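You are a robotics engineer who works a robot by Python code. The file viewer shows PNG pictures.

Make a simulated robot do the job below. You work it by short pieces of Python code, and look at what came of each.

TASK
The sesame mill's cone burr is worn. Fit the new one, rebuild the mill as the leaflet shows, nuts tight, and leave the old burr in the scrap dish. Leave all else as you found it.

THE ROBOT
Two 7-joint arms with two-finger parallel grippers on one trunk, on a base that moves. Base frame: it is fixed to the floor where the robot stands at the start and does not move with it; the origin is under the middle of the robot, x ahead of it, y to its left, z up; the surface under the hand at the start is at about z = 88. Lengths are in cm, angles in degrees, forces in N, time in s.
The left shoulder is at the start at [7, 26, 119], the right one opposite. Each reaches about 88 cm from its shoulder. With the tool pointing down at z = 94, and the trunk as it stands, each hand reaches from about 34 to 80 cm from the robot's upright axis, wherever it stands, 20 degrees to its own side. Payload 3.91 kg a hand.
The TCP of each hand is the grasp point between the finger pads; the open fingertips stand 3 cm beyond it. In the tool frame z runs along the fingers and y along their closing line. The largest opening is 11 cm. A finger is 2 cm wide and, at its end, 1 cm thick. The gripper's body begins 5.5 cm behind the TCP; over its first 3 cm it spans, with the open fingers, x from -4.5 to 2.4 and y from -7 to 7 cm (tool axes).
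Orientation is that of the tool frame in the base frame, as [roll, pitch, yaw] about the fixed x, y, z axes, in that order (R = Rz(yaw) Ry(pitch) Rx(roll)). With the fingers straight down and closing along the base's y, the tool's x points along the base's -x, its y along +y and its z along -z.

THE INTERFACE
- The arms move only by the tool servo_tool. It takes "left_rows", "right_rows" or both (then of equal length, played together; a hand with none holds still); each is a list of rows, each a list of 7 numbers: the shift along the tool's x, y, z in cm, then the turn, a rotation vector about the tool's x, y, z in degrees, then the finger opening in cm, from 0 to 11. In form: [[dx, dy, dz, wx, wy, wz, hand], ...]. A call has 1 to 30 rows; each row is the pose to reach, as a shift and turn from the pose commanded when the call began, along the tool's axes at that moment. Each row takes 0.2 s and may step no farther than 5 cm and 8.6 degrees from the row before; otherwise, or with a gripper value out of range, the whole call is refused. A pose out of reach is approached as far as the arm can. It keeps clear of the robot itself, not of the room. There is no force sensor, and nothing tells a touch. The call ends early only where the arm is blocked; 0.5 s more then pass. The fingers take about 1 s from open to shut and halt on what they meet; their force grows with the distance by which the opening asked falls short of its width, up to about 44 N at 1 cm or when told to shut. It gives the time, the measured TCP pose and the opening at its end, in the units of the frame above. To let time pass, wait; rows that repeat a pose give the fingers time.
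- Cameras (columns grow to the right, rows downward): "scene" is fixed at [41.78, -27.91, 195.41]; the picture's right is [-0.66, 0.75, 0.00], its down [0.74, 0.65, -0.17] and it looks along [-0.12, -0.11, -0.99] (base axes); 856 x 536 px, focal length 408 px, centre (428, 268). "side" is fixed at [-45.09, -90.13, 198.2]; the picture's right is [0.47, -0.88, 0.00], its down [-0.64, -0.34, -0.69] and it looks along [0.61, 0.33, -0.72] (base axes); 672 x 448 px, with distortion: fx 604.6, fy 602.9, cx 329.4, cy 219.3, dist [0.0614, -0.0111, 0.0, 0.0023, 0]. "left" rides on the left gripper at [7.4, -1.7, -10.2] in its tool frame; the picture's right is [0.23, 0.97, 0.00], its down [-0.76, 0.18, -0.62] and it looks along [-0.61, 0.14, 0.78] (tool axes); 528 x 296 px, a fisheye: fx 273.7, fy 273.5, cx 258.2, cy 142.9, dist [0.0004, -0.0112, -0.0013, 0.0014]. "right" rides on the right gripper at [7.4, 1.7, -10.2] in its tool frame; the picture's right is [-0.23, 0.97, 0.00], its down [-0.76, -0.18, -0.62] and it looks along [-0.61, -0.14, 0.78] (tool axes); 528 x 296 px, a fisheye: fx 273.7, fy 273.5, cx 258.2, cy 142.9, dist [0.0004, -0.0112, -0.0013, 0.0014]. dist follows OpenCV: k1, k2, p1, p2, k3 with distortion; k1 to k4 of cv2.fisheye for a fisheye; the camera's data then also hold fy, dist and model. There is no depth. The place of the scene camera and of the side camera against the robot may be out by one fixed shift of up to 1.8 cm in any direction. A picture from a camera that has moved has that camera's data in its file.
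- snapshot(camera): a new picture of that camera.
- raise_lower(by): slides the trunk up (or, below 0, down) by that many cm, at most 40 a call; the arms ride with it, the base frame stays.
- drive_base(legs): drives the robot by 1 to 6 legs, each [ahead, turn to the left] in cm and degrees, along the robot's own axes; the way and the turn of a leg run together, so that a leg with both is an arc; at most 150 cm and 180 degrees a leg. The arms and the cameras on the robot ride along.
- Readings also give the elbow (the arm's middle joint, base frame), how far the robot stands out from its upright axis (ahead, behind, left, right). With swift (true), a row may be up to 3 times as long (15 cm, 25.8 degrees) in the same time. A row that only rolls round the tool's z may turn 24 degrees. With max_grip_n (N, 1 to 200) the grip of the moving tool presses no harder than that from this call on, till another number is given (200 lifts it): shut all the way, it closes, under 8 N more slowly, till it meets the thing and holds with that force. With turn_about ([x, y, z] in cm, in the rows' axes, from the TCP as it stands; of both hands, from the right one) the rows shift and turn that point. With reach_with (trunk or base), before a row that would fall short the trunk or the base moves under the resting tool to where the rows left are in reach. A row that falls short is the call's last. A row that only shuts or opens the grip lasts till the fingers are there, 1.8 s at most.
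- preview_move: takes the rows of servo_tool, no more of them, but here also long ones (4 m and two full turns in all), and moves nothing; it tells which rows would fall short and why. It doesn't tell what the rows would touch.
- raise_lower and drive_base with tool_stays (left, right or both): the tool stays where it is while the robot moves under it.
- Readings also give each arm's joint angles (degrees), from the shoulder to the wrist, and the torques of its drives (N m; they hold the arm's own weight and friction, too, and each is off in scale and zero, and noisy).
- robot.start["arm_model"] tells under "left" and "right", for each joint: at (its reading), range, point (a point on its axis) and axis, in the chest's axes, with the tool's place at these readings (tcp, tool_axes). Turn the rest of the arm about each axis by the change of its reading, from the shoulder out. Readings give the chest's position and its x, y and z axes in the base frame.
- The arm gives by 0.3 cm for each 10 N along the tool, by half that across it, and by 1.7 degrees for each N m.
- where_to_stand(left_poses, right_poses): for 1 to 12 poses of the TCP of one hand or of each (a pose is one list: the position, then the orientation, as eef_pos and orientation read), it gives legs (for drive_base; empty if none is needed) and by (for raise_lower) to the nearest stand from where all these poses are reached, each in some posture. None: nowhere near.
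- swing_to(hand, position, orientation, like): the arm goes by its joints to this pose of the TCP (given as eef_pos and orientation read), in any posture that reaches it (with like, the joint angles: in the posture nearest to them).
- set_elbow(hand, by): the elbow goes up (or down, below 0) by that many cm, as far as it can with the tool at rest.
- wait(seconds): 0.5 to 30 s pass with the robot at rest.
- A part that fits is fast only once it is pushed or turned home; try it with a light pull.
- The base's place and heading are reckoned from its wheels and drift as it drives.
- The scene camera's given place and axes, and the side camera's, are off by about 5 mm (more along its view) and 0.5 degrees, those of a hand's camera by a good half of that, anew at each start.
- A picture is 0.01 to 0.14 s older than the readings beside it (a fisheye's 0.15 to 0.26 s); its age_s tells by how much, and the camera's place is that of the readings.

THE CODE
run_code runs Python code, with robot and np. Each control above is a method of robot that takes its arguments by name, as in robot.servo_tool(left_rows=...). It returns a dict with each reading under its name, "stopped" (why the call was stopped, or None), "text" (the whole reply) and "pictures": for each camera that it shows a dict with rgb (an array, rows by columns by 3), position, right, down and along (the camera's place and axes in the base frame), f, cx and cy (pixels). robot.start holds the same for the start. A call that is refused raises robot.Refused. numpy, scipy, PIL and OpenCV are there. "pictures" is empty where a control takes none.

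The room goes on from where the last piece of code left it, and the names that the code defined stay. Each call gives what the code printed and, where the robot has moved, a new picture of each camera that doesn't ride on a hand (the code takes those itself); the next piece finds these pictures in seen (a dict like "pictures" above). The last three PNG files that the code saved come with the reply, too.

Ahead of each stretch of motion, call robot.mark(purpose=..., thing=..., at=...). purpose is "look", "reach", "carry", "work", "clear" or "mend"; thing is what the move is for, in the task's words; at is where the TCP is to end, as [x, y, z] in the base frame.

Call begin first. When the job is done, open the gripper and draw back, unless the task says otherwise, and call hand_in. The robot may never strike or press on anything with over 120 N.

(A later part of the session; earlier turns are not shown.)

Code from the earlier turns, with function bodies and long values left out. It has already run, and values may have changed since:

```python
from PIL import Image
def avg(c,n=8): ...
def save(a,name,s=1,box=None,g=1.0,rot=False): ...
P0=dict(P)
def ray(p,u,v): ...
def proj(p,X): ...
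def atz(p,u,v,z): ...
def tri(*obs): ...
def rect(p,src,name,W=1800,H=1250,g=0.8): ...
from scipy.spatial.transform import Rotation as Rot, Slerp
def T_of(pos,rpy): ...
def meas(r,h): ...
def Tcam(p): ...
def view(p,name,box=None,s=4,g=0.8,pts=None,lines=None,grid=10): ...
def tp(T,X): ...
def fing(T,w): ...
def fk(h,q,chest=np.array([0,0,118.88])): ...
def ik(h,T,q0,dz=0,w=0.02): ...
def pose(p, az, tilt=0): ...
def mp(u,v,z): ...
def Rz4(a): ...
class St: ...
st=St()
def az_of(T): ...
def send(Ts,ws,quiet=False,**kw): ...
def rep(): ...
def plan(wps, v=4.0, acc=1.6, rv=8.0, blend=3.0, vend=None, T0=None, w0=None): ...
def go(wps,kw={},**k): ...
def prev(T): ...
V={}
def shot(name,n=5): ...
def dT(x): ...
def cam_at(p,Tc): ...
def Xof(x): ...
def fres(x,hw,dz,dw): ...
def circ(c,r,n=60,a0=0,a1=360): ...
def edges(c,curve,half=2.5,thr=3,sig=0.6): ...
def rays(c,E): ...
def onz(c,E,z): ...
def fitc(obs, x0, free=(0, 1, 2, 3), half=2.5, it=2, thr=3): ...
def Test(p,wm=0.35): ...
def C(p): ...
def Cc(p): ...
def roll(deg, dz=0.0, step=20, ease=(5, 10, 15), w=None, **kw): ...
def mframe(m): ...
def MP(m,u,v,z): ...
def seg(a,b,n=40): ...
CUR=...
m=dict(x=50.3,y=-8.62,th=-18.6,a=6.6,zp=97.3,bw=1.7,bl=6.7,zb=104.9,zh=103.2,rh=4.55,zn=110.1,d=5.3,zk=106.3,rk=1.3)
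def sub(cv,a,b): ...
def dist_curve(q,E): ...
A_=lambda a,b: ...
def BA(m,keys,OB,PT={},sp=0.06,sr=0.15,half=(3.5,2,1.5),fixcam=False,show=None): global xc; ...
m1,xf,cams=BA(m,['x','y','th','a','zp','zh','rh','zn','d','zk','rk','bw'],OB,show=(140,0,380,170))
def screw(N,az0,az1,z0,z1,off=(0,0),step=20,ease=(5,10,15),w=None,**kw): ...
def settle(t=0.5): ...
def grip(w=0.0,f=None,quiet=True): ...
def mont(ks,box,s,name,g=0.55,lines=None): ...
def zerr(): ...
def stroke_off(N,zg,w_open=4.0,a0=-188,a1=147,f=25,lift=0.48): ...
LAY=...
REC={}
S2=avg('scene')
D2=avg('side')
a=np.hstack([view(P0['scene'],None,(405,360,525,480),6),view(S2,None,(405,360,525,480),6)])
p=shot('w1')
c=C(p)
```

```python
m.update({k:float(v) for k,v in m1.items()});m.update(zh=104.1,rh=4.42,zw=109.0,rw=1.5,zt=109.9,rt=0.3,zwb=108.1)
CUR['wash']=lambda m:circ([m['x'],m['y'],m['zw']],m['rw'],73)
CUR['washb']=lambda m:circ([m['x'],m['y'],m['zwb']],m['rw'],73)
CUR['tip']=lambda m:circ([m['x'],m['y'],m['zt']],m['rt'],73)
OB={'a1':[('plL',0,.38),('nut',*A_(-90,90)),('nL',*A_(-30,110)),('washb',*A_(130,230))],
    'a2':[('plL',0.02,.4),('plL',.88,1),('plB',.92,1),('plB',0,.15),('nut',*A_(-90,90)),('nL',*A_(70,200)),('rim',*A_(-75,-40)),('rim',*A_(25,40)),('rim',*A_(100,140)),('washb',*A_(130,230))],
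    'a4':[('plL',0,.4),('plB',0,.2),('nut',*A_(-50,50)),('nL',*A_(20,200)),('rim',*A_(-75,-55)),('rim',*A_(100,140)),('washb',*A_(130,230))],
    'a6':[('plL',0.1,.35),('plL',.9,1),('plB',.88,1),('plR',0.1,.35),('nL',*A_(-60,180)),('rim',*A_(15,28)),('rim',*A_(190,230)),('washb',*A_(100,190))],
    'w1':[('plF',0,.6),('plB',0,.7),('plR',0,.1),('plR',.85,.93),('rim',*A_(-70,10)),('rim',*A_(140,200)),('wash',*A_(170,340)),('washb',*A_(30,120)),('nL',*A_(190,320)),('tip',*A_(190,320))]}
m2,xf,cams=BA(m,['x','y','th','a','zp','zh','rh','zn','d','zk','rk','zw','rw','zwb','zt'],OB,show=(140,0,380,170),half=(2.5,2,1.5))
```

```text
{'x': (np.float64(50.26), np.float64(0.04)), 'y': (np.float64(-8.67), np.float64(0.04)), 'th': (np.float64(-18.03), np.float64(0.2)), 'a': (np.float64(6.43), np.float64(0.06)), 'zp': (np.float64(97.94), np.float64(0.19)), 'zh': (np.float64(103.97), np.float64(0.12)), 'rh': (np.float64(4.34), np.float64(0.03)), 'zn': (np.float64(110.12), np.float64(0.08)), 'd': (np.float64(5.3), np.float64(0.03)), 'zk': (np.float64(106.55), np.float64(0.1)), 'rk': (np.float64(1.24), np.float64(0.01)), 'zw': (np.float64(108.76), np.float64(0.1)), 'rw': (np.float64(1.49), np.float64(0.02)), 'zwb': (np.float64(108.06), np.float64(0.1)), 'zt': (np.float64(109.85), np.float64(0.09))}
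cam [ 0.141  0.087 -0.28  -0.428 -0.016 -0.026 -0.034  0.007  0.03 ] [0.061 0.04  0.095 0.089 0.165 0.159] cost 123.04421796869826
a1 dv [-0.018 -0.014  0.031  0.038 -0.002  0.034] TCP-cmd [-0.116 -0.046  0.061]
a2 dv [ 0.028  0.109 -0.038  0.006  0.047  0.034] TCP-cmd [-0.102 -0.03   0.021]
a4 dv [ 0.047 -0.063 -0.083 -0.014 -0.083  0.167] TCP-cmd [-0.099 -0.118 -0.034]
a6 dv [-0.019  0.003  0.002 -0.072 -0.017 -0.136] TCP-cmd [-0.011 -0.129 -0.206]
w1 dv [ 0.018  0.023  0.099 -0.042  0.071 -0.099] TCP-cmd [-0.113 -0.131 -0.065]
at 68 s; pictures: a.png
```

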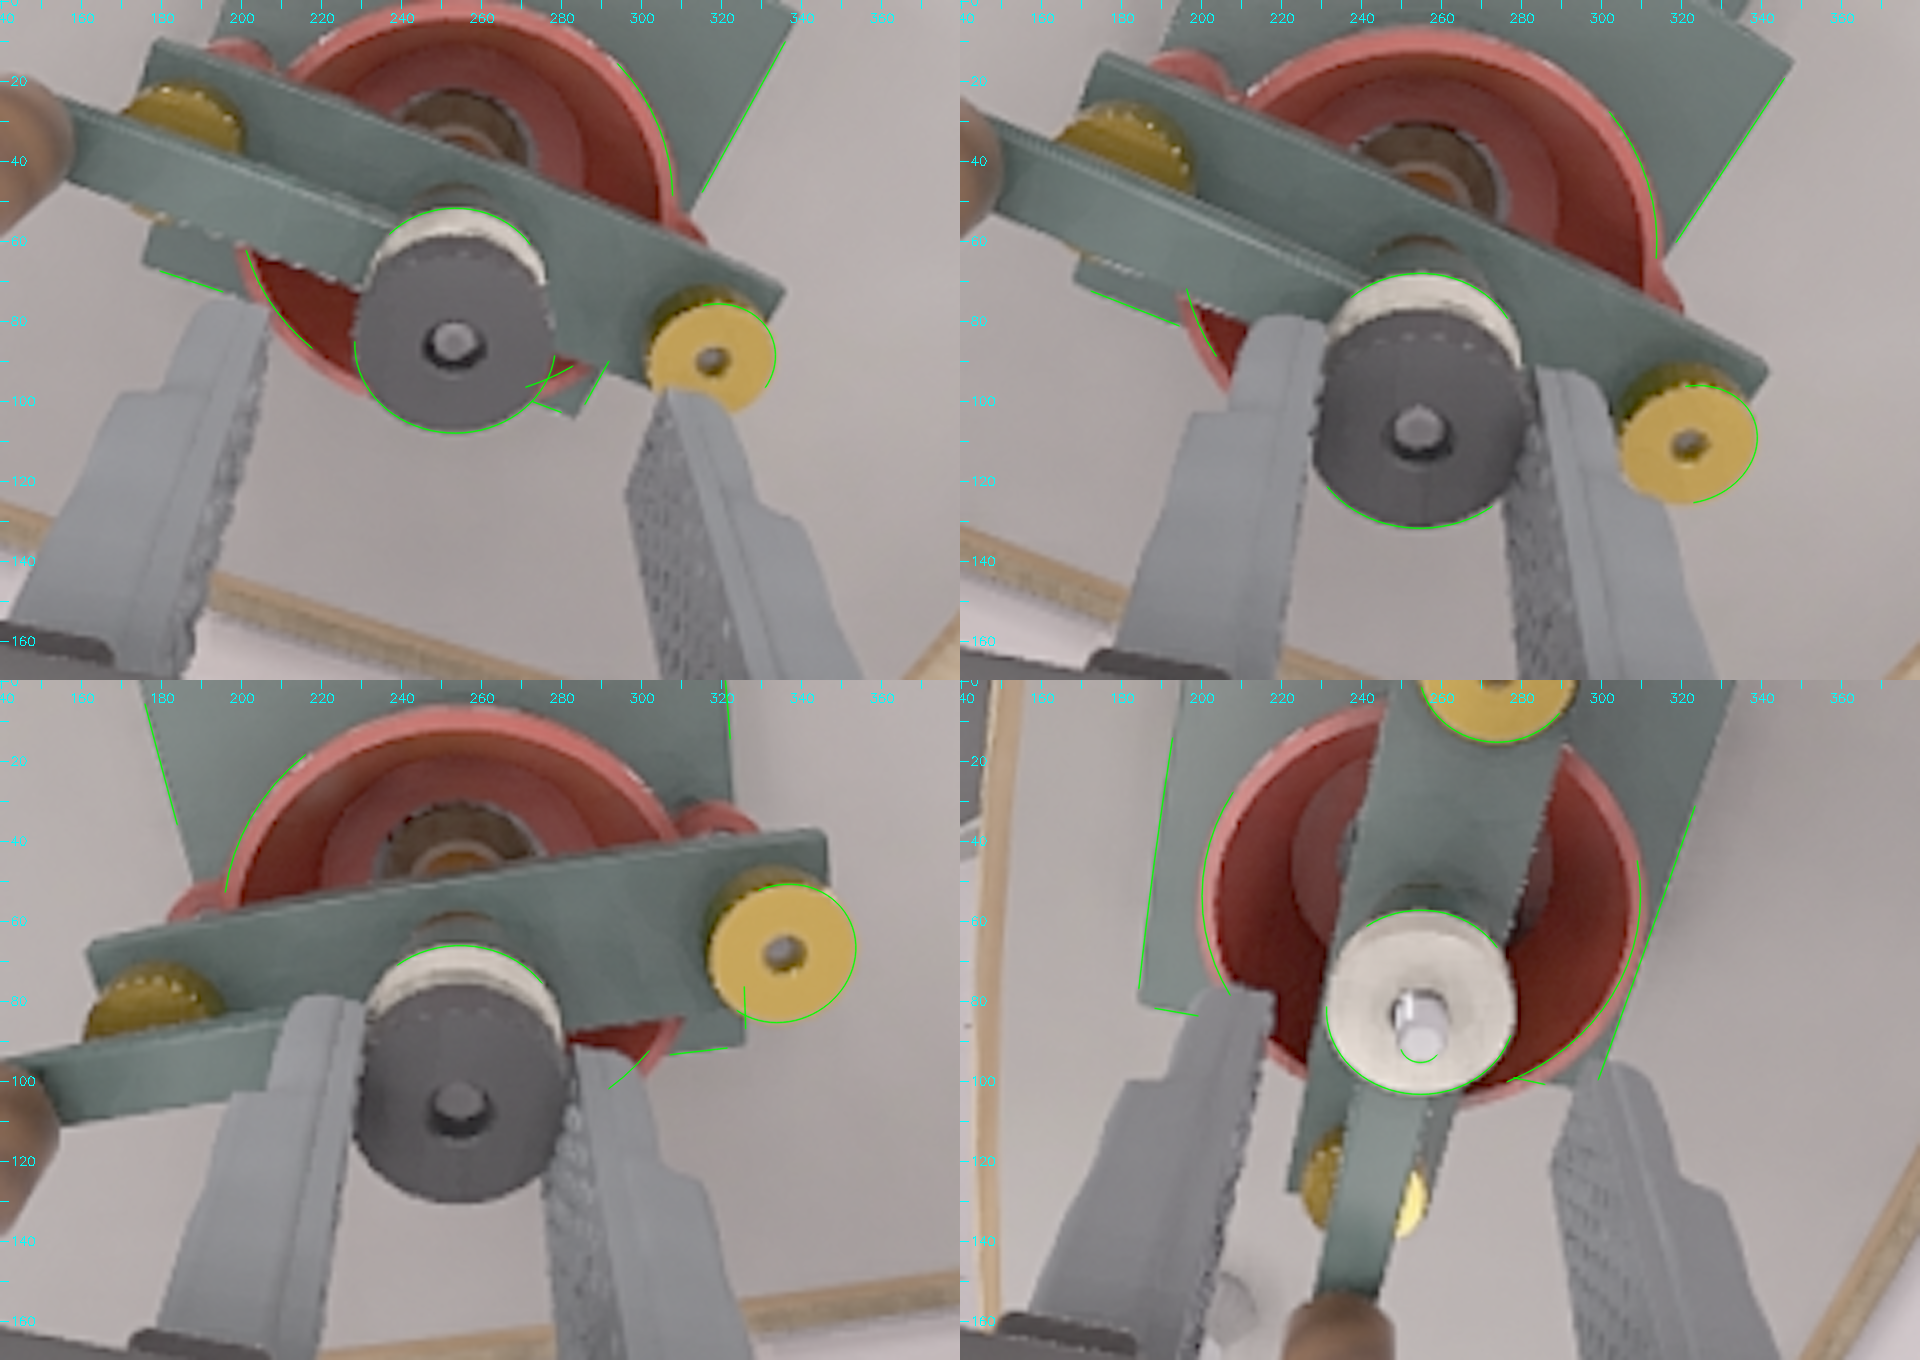

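```python
m.update({k:float(v) for k,v in m2.items()})
OB2={k:[o for o in v if o[0]!='rim'] for k,v in OB.items()}
m2,xf,cams=BA(m,['x','y','th','a','zp','zn','d','zk','rk','zw','rw','zwb','zt'],OB2,half=(1.5,1.5))
xc=xf[:6].copy();m.update({k:float(v) for k,v in m2.items()})
M0=np.array([50.36,-8.59,0])
go([(pose(mp(0,0,111.2),72),4.4)],acc=0.8,vend=0.4)
grip(0,15,False);REC['wash_on']=st.T.copy();p=shot('w2')
view(C(p),'a.png',(200,50,310,150),7,g=0.8,lines=[CUR['wash'](m)])
```

```text
{'x': (np.float64(50.27), np.float64(0.05)), 'y': (np.float64(-8.69), np.float64(0.04)), 'th': (np.float64(-18.16), np.float64(0.15)), 'a': (np.float64(6.5), np.float64(0.05)), 'zp': (np.float64(97.74), np.float64(0.2)), 'zn': (np.float64(110.09), np.float64(0.1)), 'd': (np.float64(5.33), np.float64(0.02)), 'zk': (np.float64(106.49), np.float64(0.1)), 'rk': (np.float64(1.24), np.float64(0.01)), 'zw': (np.float64(108.73), np.float64(0.11)), 'rw': (np.float64(1.5), np.float64(0.02)), 'zwb': (np.float64(108.05), np.float64(0.11)), 'zt': (np.float64(109.73), np.float64(0.1))}
cam [ 0.126  0.087 -0.308 -0.433  0.088  0.005 -0.034  0.008  0.038] [0.062 0.039 0.095 0.089 0.177 0.139] cost 57.57688211105153
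a1 dv [-0.021 -0.023  0.032  0.038 -0.003  0.032] TCP-cmd [-0.114 -0.054  0.06 ]
a2 dv [ 0.025  0.11  -0.007 -0.024  0.007  0.071] TCP-cmd [-0.099 -0.029 -0.009]
a4 dv [ 0.045 -0.067 -0.062 -0.039 -0.026  0.071] TCP-cmd [-0.097 -0.121 -0.056]
a6 dv [-0.017 -0.002 -0.01  -0.045 -0.014 -0.167] TCP-cmd [-0.016 -0.133 -0.194]
w1 dv [ 0.033  0.018  0.037 -0.013  0.099 -0.026] TCP-cmd [-0.113 -0.116 -0.004]
t 69.4 cmd [ 50.36  -8.59 111.2 ] az 72.0 err [-0.1  -0.17 -0.06] rot [ 0.   0.3 -0.1] w 4.36 q [131.6, 12.5, -117.9, 102.3, -64.3, 35.9, 92.5] tq [17.94, 1.93, 6.02, -4.61, 0.16, -0.08, -0.08]
t 70.8 cmd [ 50.36  -8.59 111.2 ] az 72.0 err [-0.17 -0.09 -0.09] rot [ 0.   0.3 -0.1] w 2.91 q [131.6, 12.5, -117.8, 102.4, -64.3, 35.8, 92.6] tq [18.38, 1.93, 5.85, -4.6, 0.0, 0.09, -0.08]
w2 camTCP-cmd [-0.259 -0.137 -0.097] rot [ 0.103  0.193 -0.211]
at 71 s; pictures: scene, side, a.png
```

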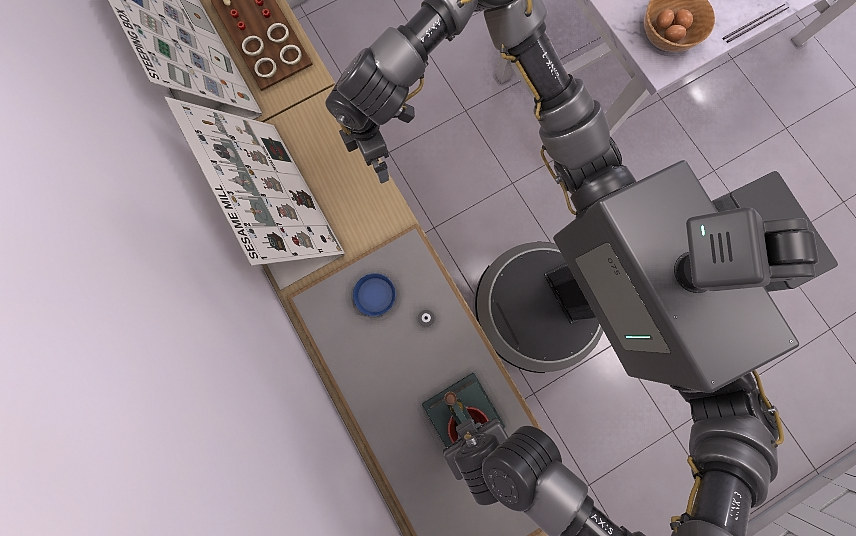

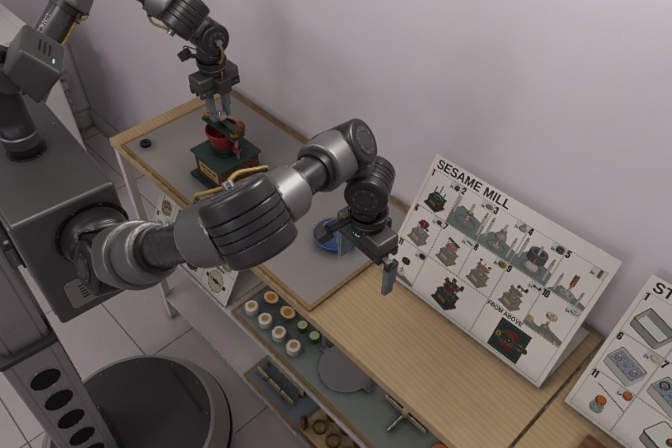

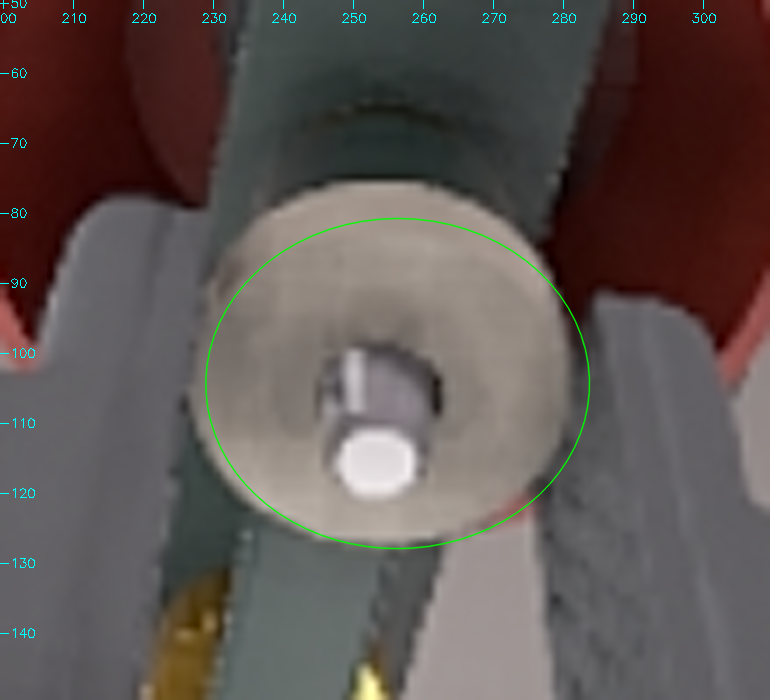

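```python
def F(x): return [float(v) for v in x]
def up(T,dz):
    A=T.copy();A[2,3]+=dz;return A
def mix(A,B,f,z):
    T=np.eye(4);T[:3,:3]=Slerp([0,1],Rot.from_matrix([A[:3,:3],B[:3,:3]]))(f).as_matrix();T[:3,3]=A[:3,3]*(1-f)+B[:3,3]*f;T[2,3]=z;return T
def to_park(Tp,zclear,w=0.0,f=0.7,acc=0.9,vend=0.4,**k):
    T0=st.T.copy();A=up(T0,zclear-T0[2,3])
    return go([(A,w),(mix(T0,Tp,f,zclear-2),w),(up(Tp,8),w),(Tp,w)],blend=2,acc=acc,vend=vend,**k)
Tp=pose(mp(*LAY['wash'],91.8),72)
robot.mark(purpose='carry',thing='white washer',at=F(Tp[:3,3]))
to_park(Tp,116.5)
print(zerr());p=shot('w3');mont(['w2','w3'],(200,50,310,150),7,'a.png',g=0.8)
```

```text
t 75.1 cmd [56.171 17.386 91.8  ] az 72.0 err [-0.041  0.014  0.11 ] rot [ 0.   0.3 -0.1] w 2.91 q [113.4, 51.5, -127.3, 116.7, -67.4, 4.5, 66.1] tq [14.2, -4.2, 6.71, -0.82, 0.37, 0.35, -0.15]
0.152078658232071
w3 camTCP-cmd [-0.021 -0.13   0.094] rot [ 0.032  0.35  -0.281]
at 75 s; pictures: scene, side, a.png
```

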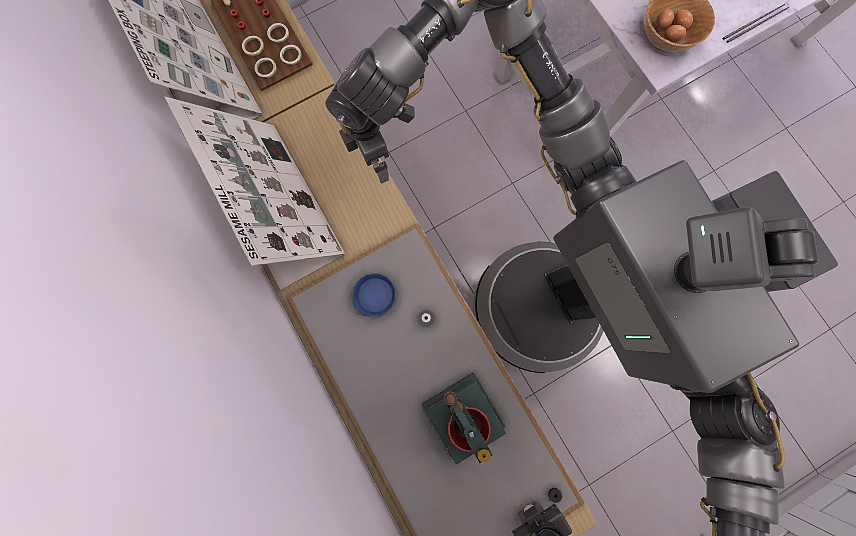

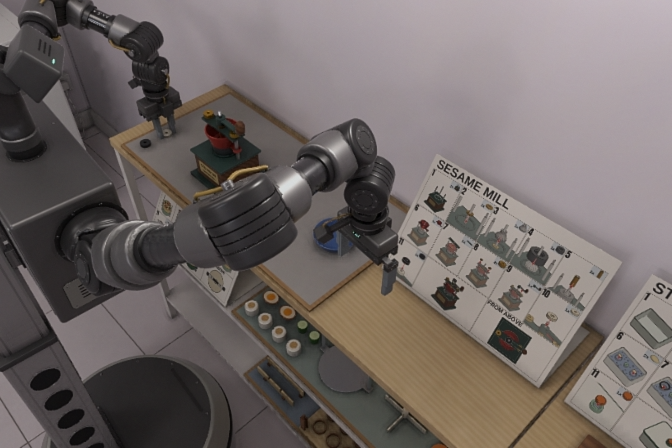

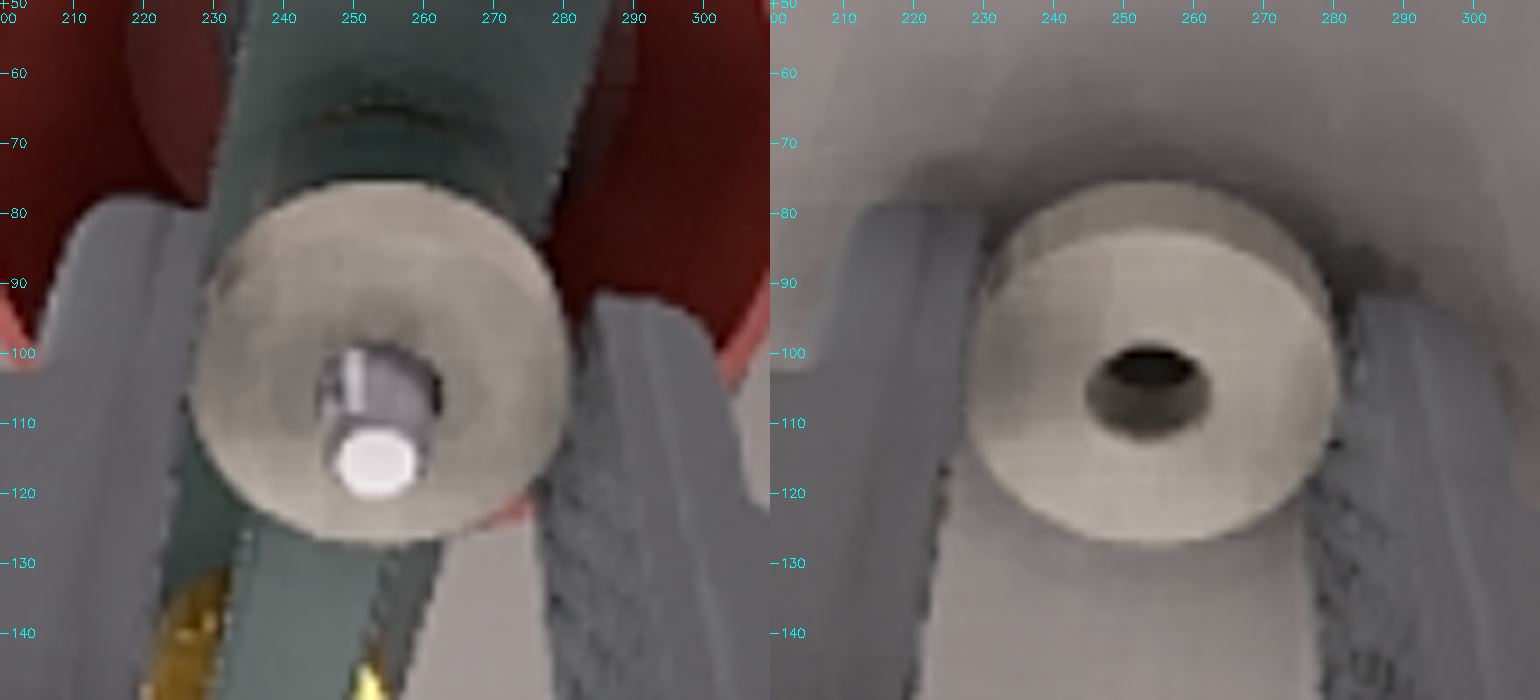

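```python
def from_park(Tg,zclear,w,f=0.3,vend=0.5,acc=1.6,w0=None,**k):
    T0=st.T.copy();w0=w if w0 is None else w0
    return go([(up(T0,8),w0),(mix(T0,Tg,f,zclear-2),w),(up(Tg,zclear-Tg[2,3]),w),(Tg,w)],blend=2,acc=acc,vend=vend,**k)
robot.mark(purpose='clear',thing='white washer',at=F(up(st.T,6)[:3,3]))
st_w=up(st.T,0.12);send([st_w],[0],quiet=True);REC['wash_park']=st.T.copy()
grip(4.2)
robot.mark(purpose='reach',thing='crank',at=F(mp(0,0,110)))
from_park(pose(mp(0,0,113.8),72),117.5,4.2)
p=shot('k1')
ax=lambda z,r,a0=0,a1=360:circ([m['x'],m['y'],z],r,50,a0,a1)
view(C(p),'a.png',(190,20,320,180),8,g=0.6,lines=[ax(108.05,1.1),ax(106.0,1.1,0,150)])
arm=lambda z,w=0.65:[seg(MP(m,s*w,-1,z),MP(m,s*w,-9,z)) for s in(1,-1)]
view(C(V['a4']),'b.png',(90,0,290,110),8,g=0.5,lines=[ax(106.0,1.1,100,250)]+arm(107.6))
view(C(V['a1']),'c.png',(130,70,290,170),10,g=0.5,lines=[ax(106.0,1.1,100,250)]+arm(107.6))
```

```text
t 80.1 cmd [ 50.36  -8.59 113.8 ] az 72.0 err [-0.02 -0.14  0.01] rot [ 0.   0.3 -0.1] w 4.24 q [134.0, 12.3, -117.0, 100.1, -66.6, 39.3, 90.4] tq [17.64, 1.15, 5.45, -5.44, 0.16, -0.06, -0.18]
k1 camTCP-cmd [-0.195 -0.184  0.062] rot [-0.041  0.15  -0.301]
at 80 s; pictures: scene, side, a.png, b.png, c.png
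```

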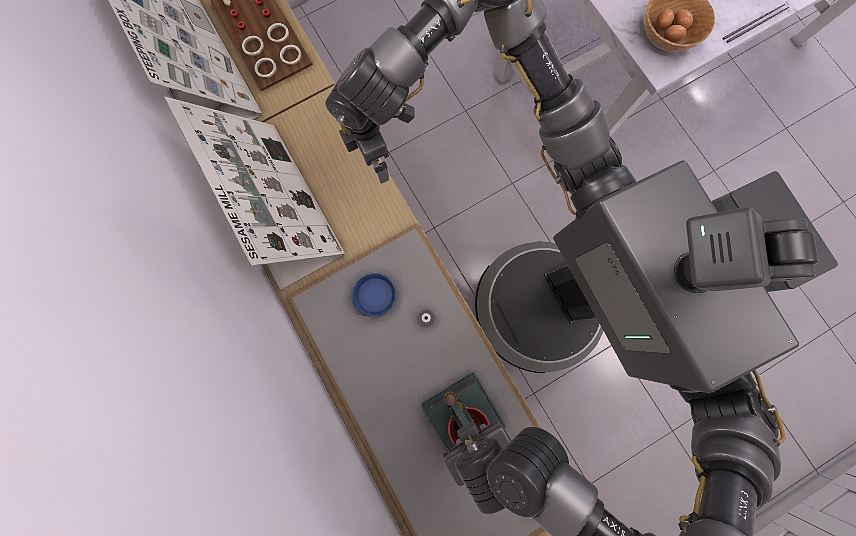

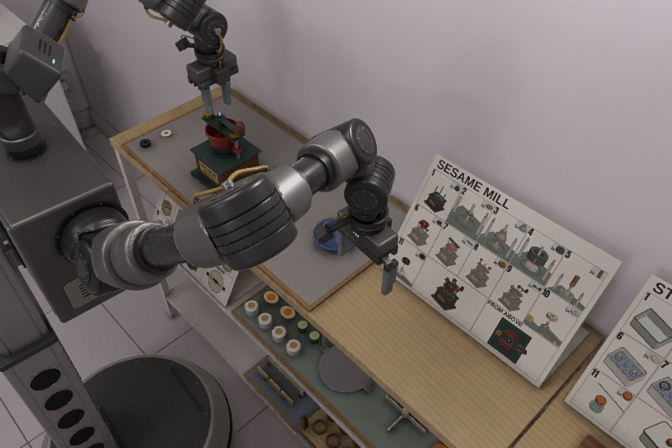

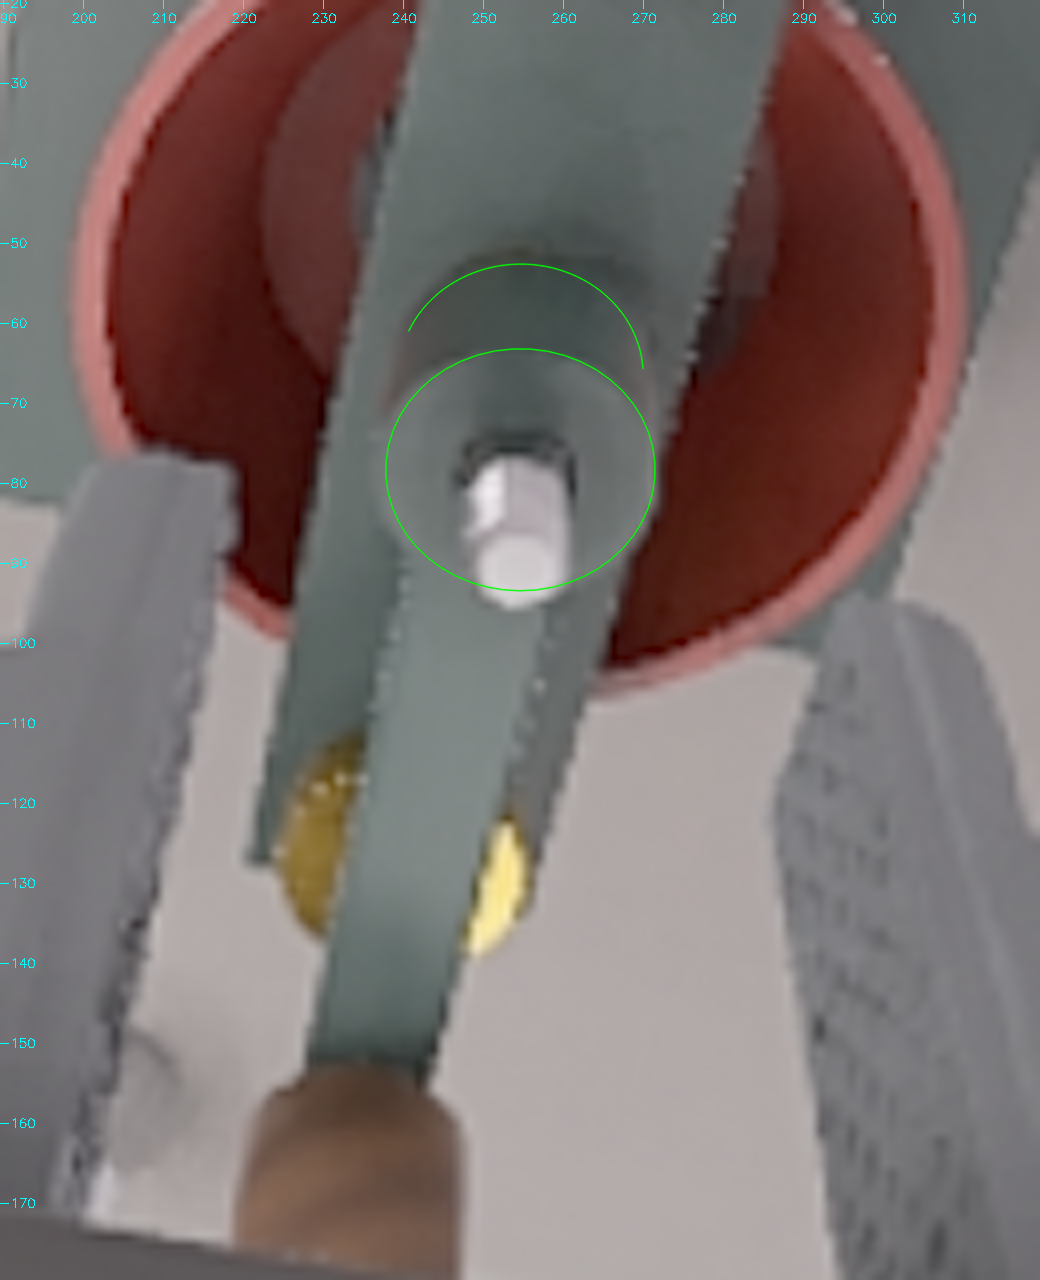

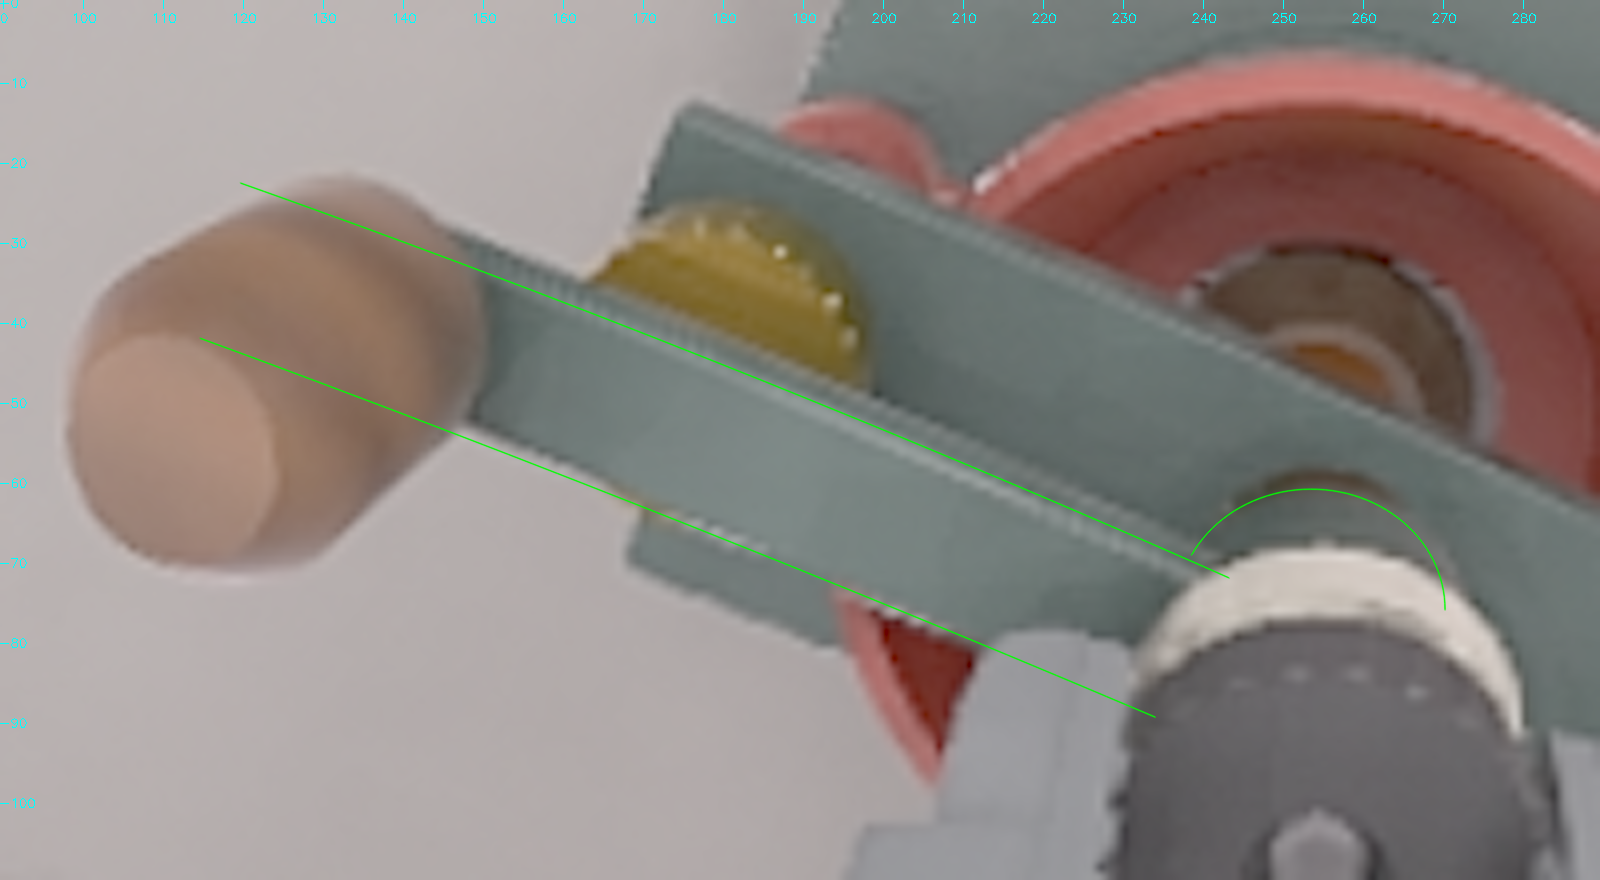

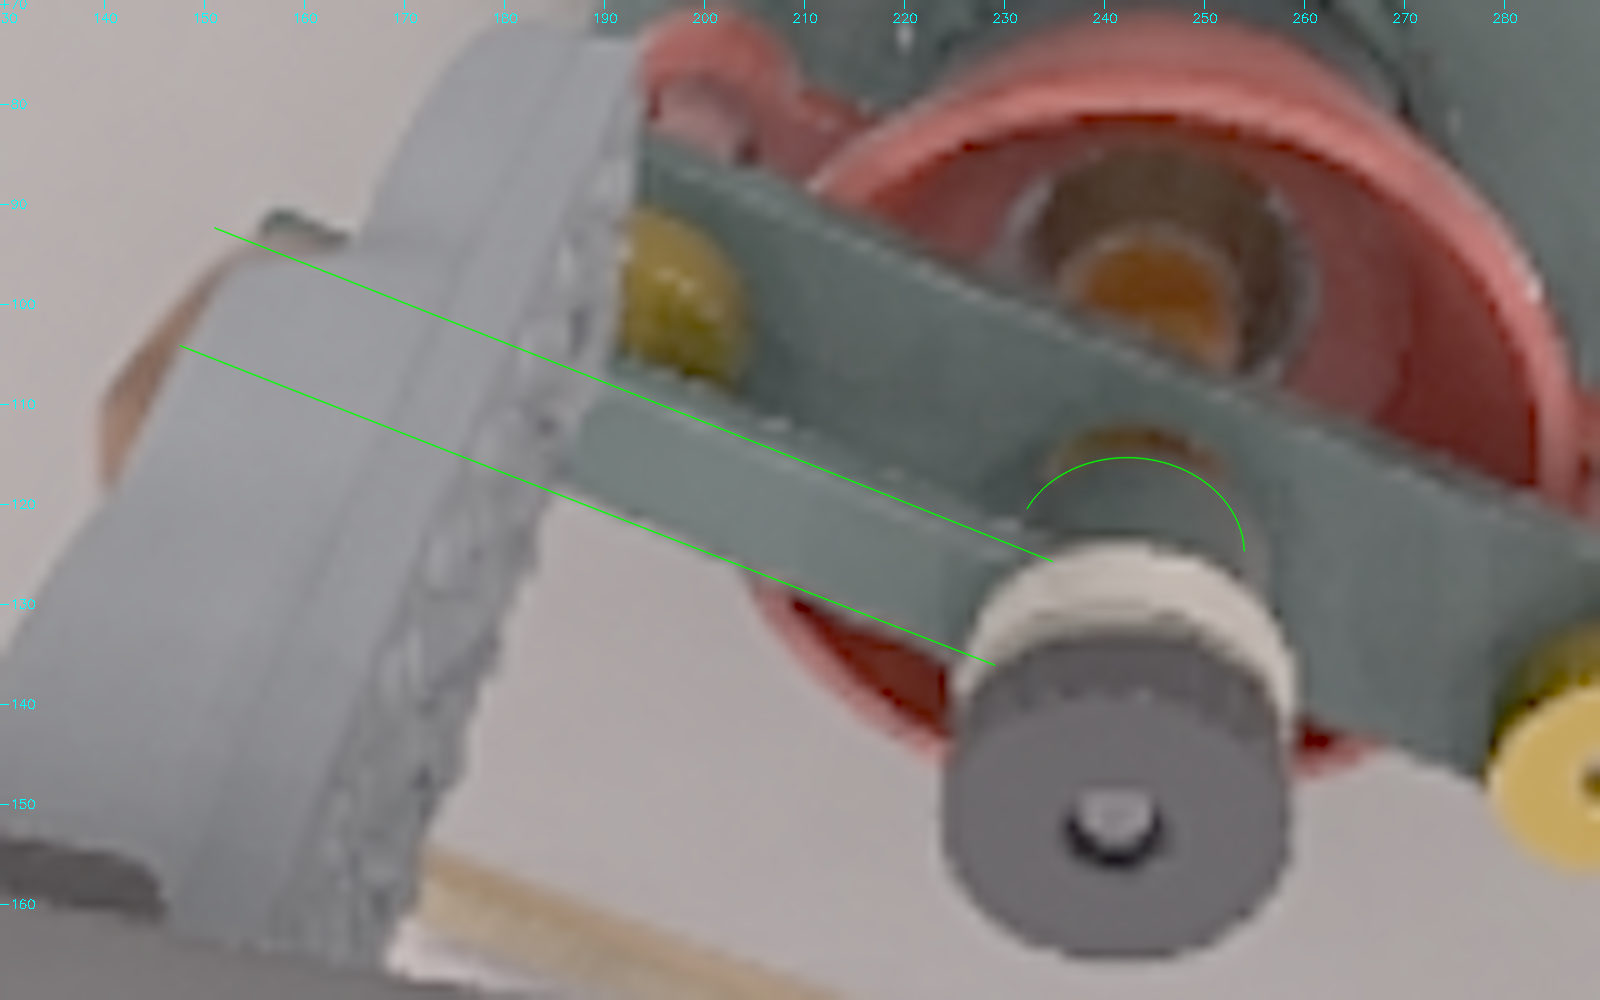

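```python
Tp=pose(mp(*LAY['crank'],92.35),72,9.3);print(prev(Tp))
go([(pose(mp(0,0,109.55),72),4.2)],acc=0.8,vend=0.4)
grip(0,30,False);REC['crank_on']=st.T.copy();p=shot('k2')
view(C(p),'a.png',(190,40,320,190),7,g=0.6)
```

```text
every row is in reach
t 81.7 cmd [ 50.36  -8.59 109.55] az 72.0 err [-0.1   0.02 -0.06] rot [ 0.   0.3 -0.1] w 4.24 q [129.2, 13.0, -117.0, 103.3, -64.8, 33.2, 93.2] tq [18.66, 1.78, 6.09, -4.55, 0.14, -0.06, -0.12]
t 82.8 cmd [ 50.36  -8.59 109.55] az 72.0 err [-0.13 -0.04 -0.08] rot [ 0.101  0.3   -0.2  ] w 2.32 q [129.2, 13.0, -117.0, 103.1, -64.9, 33.4, 93.0] tq [18.91, 1.43, 6.17, -5.02, 0.16, -0.31, -0.14]
k2 camTCP-cmd [-0.059 -0.079 -0.005] rot [ 0.101  0.242 -0.263]
at 83 s; pictures: scene, side, a.png
```

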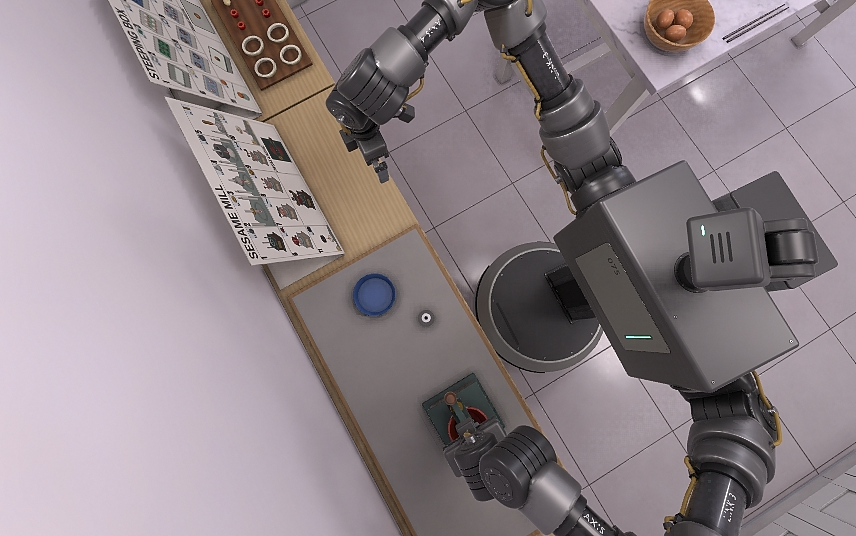

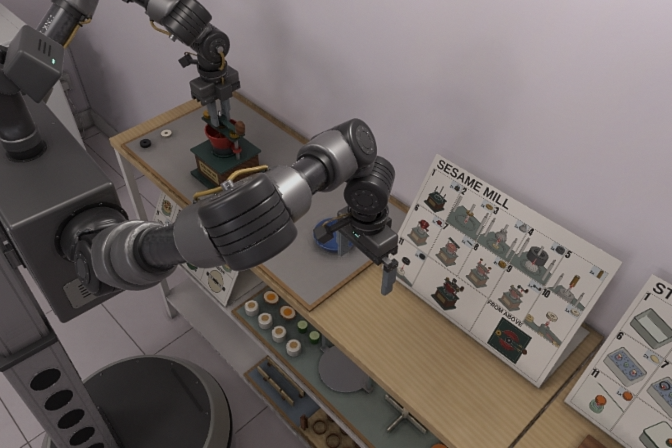

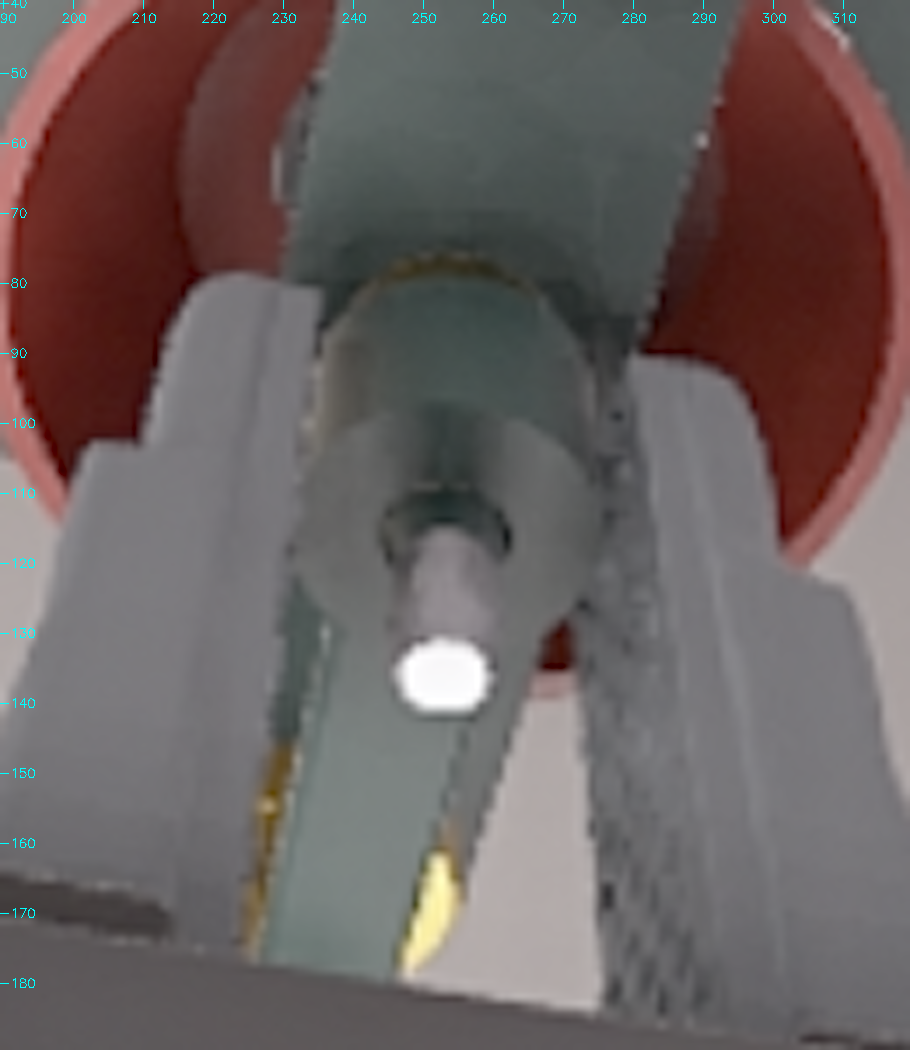

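```python
Tp=pose(mp(*LAY['crank'],92.4),72,9.3)
robot.mark(purpose='carry',thing='crank',at=F(Tp[:3,3]))
to_park(Tp,117.5)
print(zerr());p=shot('k3');mont(['k2','k3'],(200,50,310,190),7,'a.png',g=0.6)
D2=avg('side');view(D2,'b.png',(170,85,275,175),11,g=0.65)
```

```text
t 87.4 cmd [75.846  8.364 92.4  ] az 72.0 err [-0.076 -0.004  0.09 ] rot [-0.168  0.    -0.197] w 2.32 q [102.4, 17.1, -136.5, 50.9, -68.8, 28.1, 38.9] tq [24.39, -0.95, 3.85, -4.22, 0.01, 0.01, -0.2]
0.11230422544052487
k3 camTCP-cmd [-0.105 -0.111  0.035] rot [-0.148  0.094 -0.314]
at 87 s; pictures: scene, side, a.png, b.png
```

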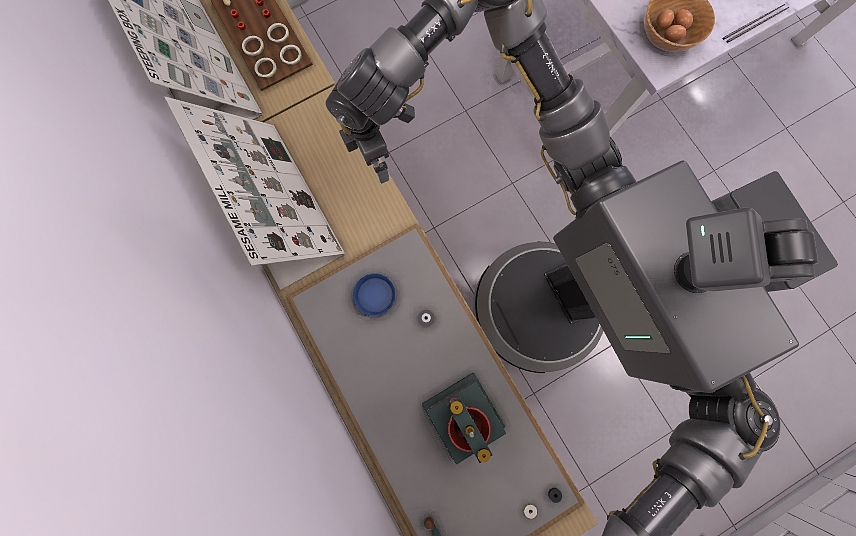

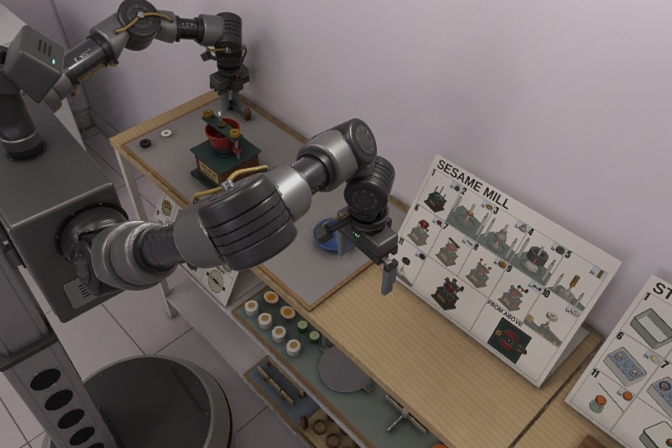

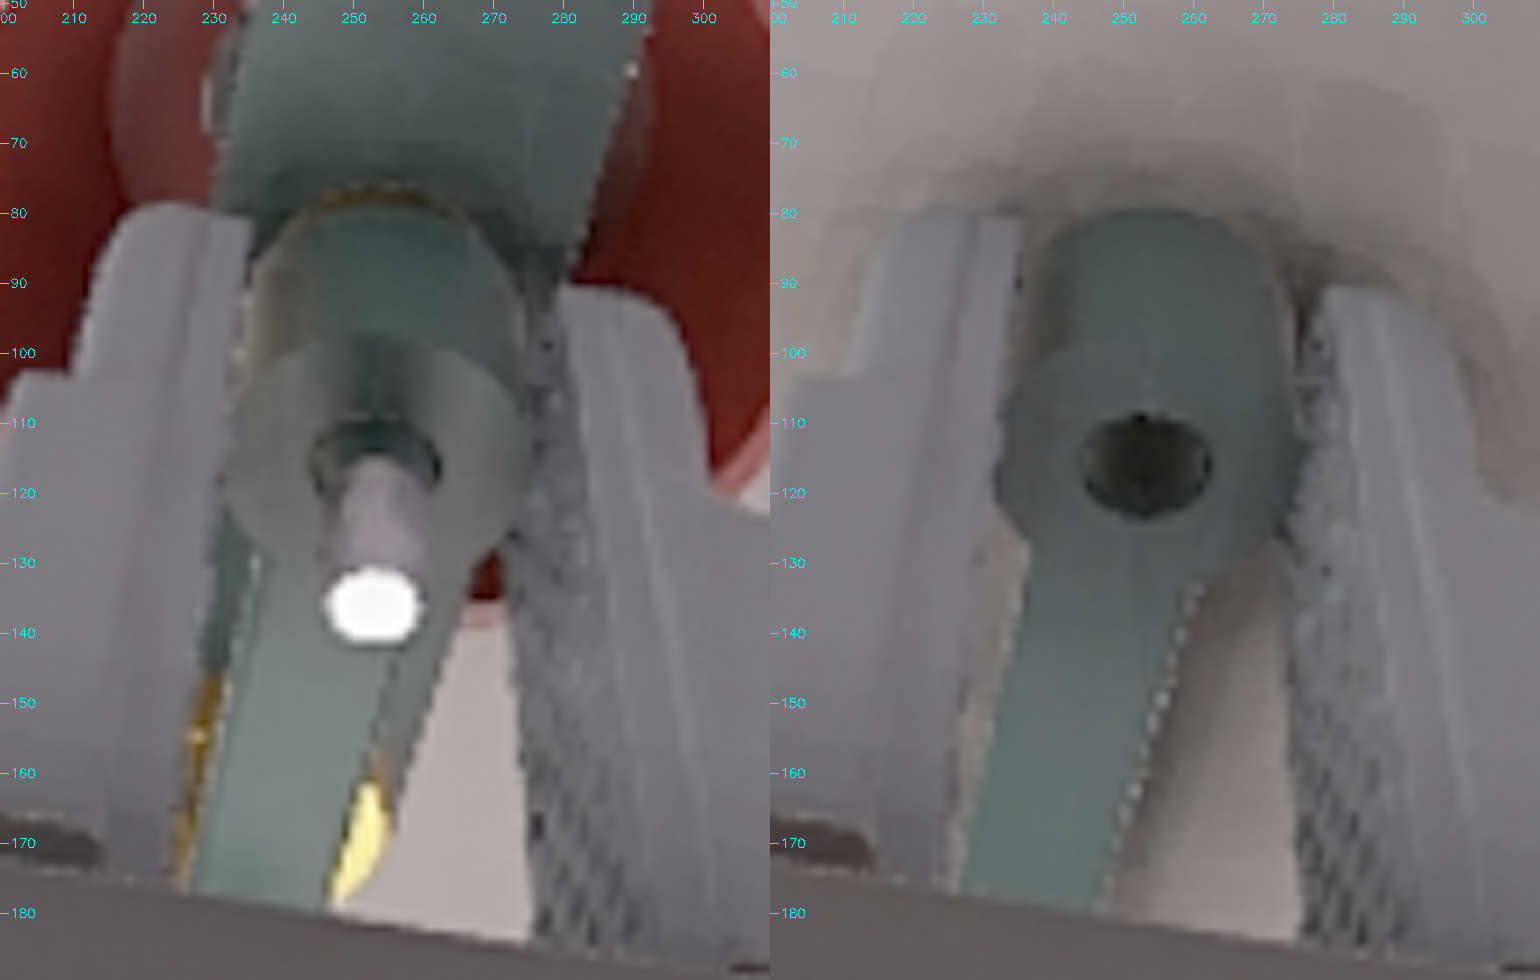

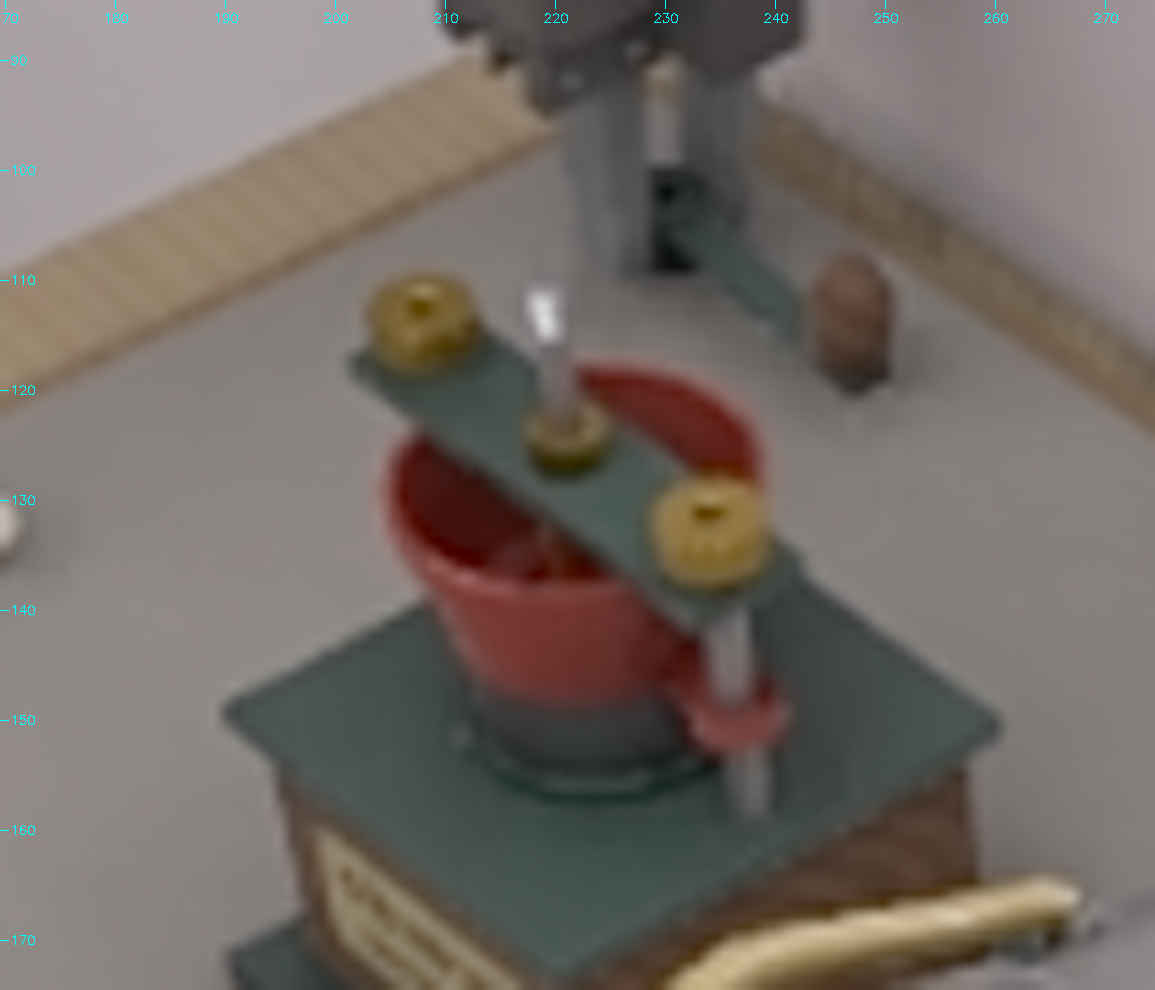

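```python
robot.mark(purpose='clear',thing='crank',at=F(up(st.T,6)[:3,3]))
REC['crank_park']=st.T.copy()
grip(3.8);settle();shot('k4')
NL=mp(0,5.33,0);NR=mp(0,-5.33,0)
robot.mark(purpose='reach',thing='left brass nut',at=F(NL+[0,0,108.6]))
go([(up(st.T,7),3.8),(pose(mp(12,18,110),-10),3.8),(pose(mp(3,8,116),-110),3.8),(pose(NL+[0,0,114.5],-165),3.8),(pose(NL+[0,0,111],-181),3.8)],rv=15,blend=2,vend=0.5,kw=dict(swift=True))
p=shot('n1');c=C(p)
print(fitc([(c,[(-90,90)])],list(MP(m,0,m['d'],m['zk']))+[1.24],free=(0,1,3)),MP(m,0,m['d'],m['zk']))
view(c,'a.png',(140,20,330,150),7,g=0.6,lines=[CUR['nL'](m)])
mont(['k3','k4'],(200,50,310,190),7,'b.png',g=0.6)
```

```text
k4 camTCP-cmd [-0.101 -0.185  0.023] rot [-0.159  0.02  -0.286]
t 93.8 cmd [ 52.007  -3.521 111.   ] az 179.0 err [ 0.003 -0.129  0.01 ] rot [-0.2  0.1  0.1] w 3.83 q [138.1, 16.6, -129.3, 108.0, -54.6, 36.7, -161.7] tq [17.01, -0.46, 4.67, -5.44, 0.2, 0.0, -0.18]
n1 camTCP-cmd [-0.062 -0.118  0.099] rot [-0.177 -0.102 -0.07 ]
(array([ 51.966,  -3.585, 106.485,   1.243]), 45, 0.007) [ 51.927  -3.62  106.485]
at 94 s; pictures: scene, side, a.png, b.png
```

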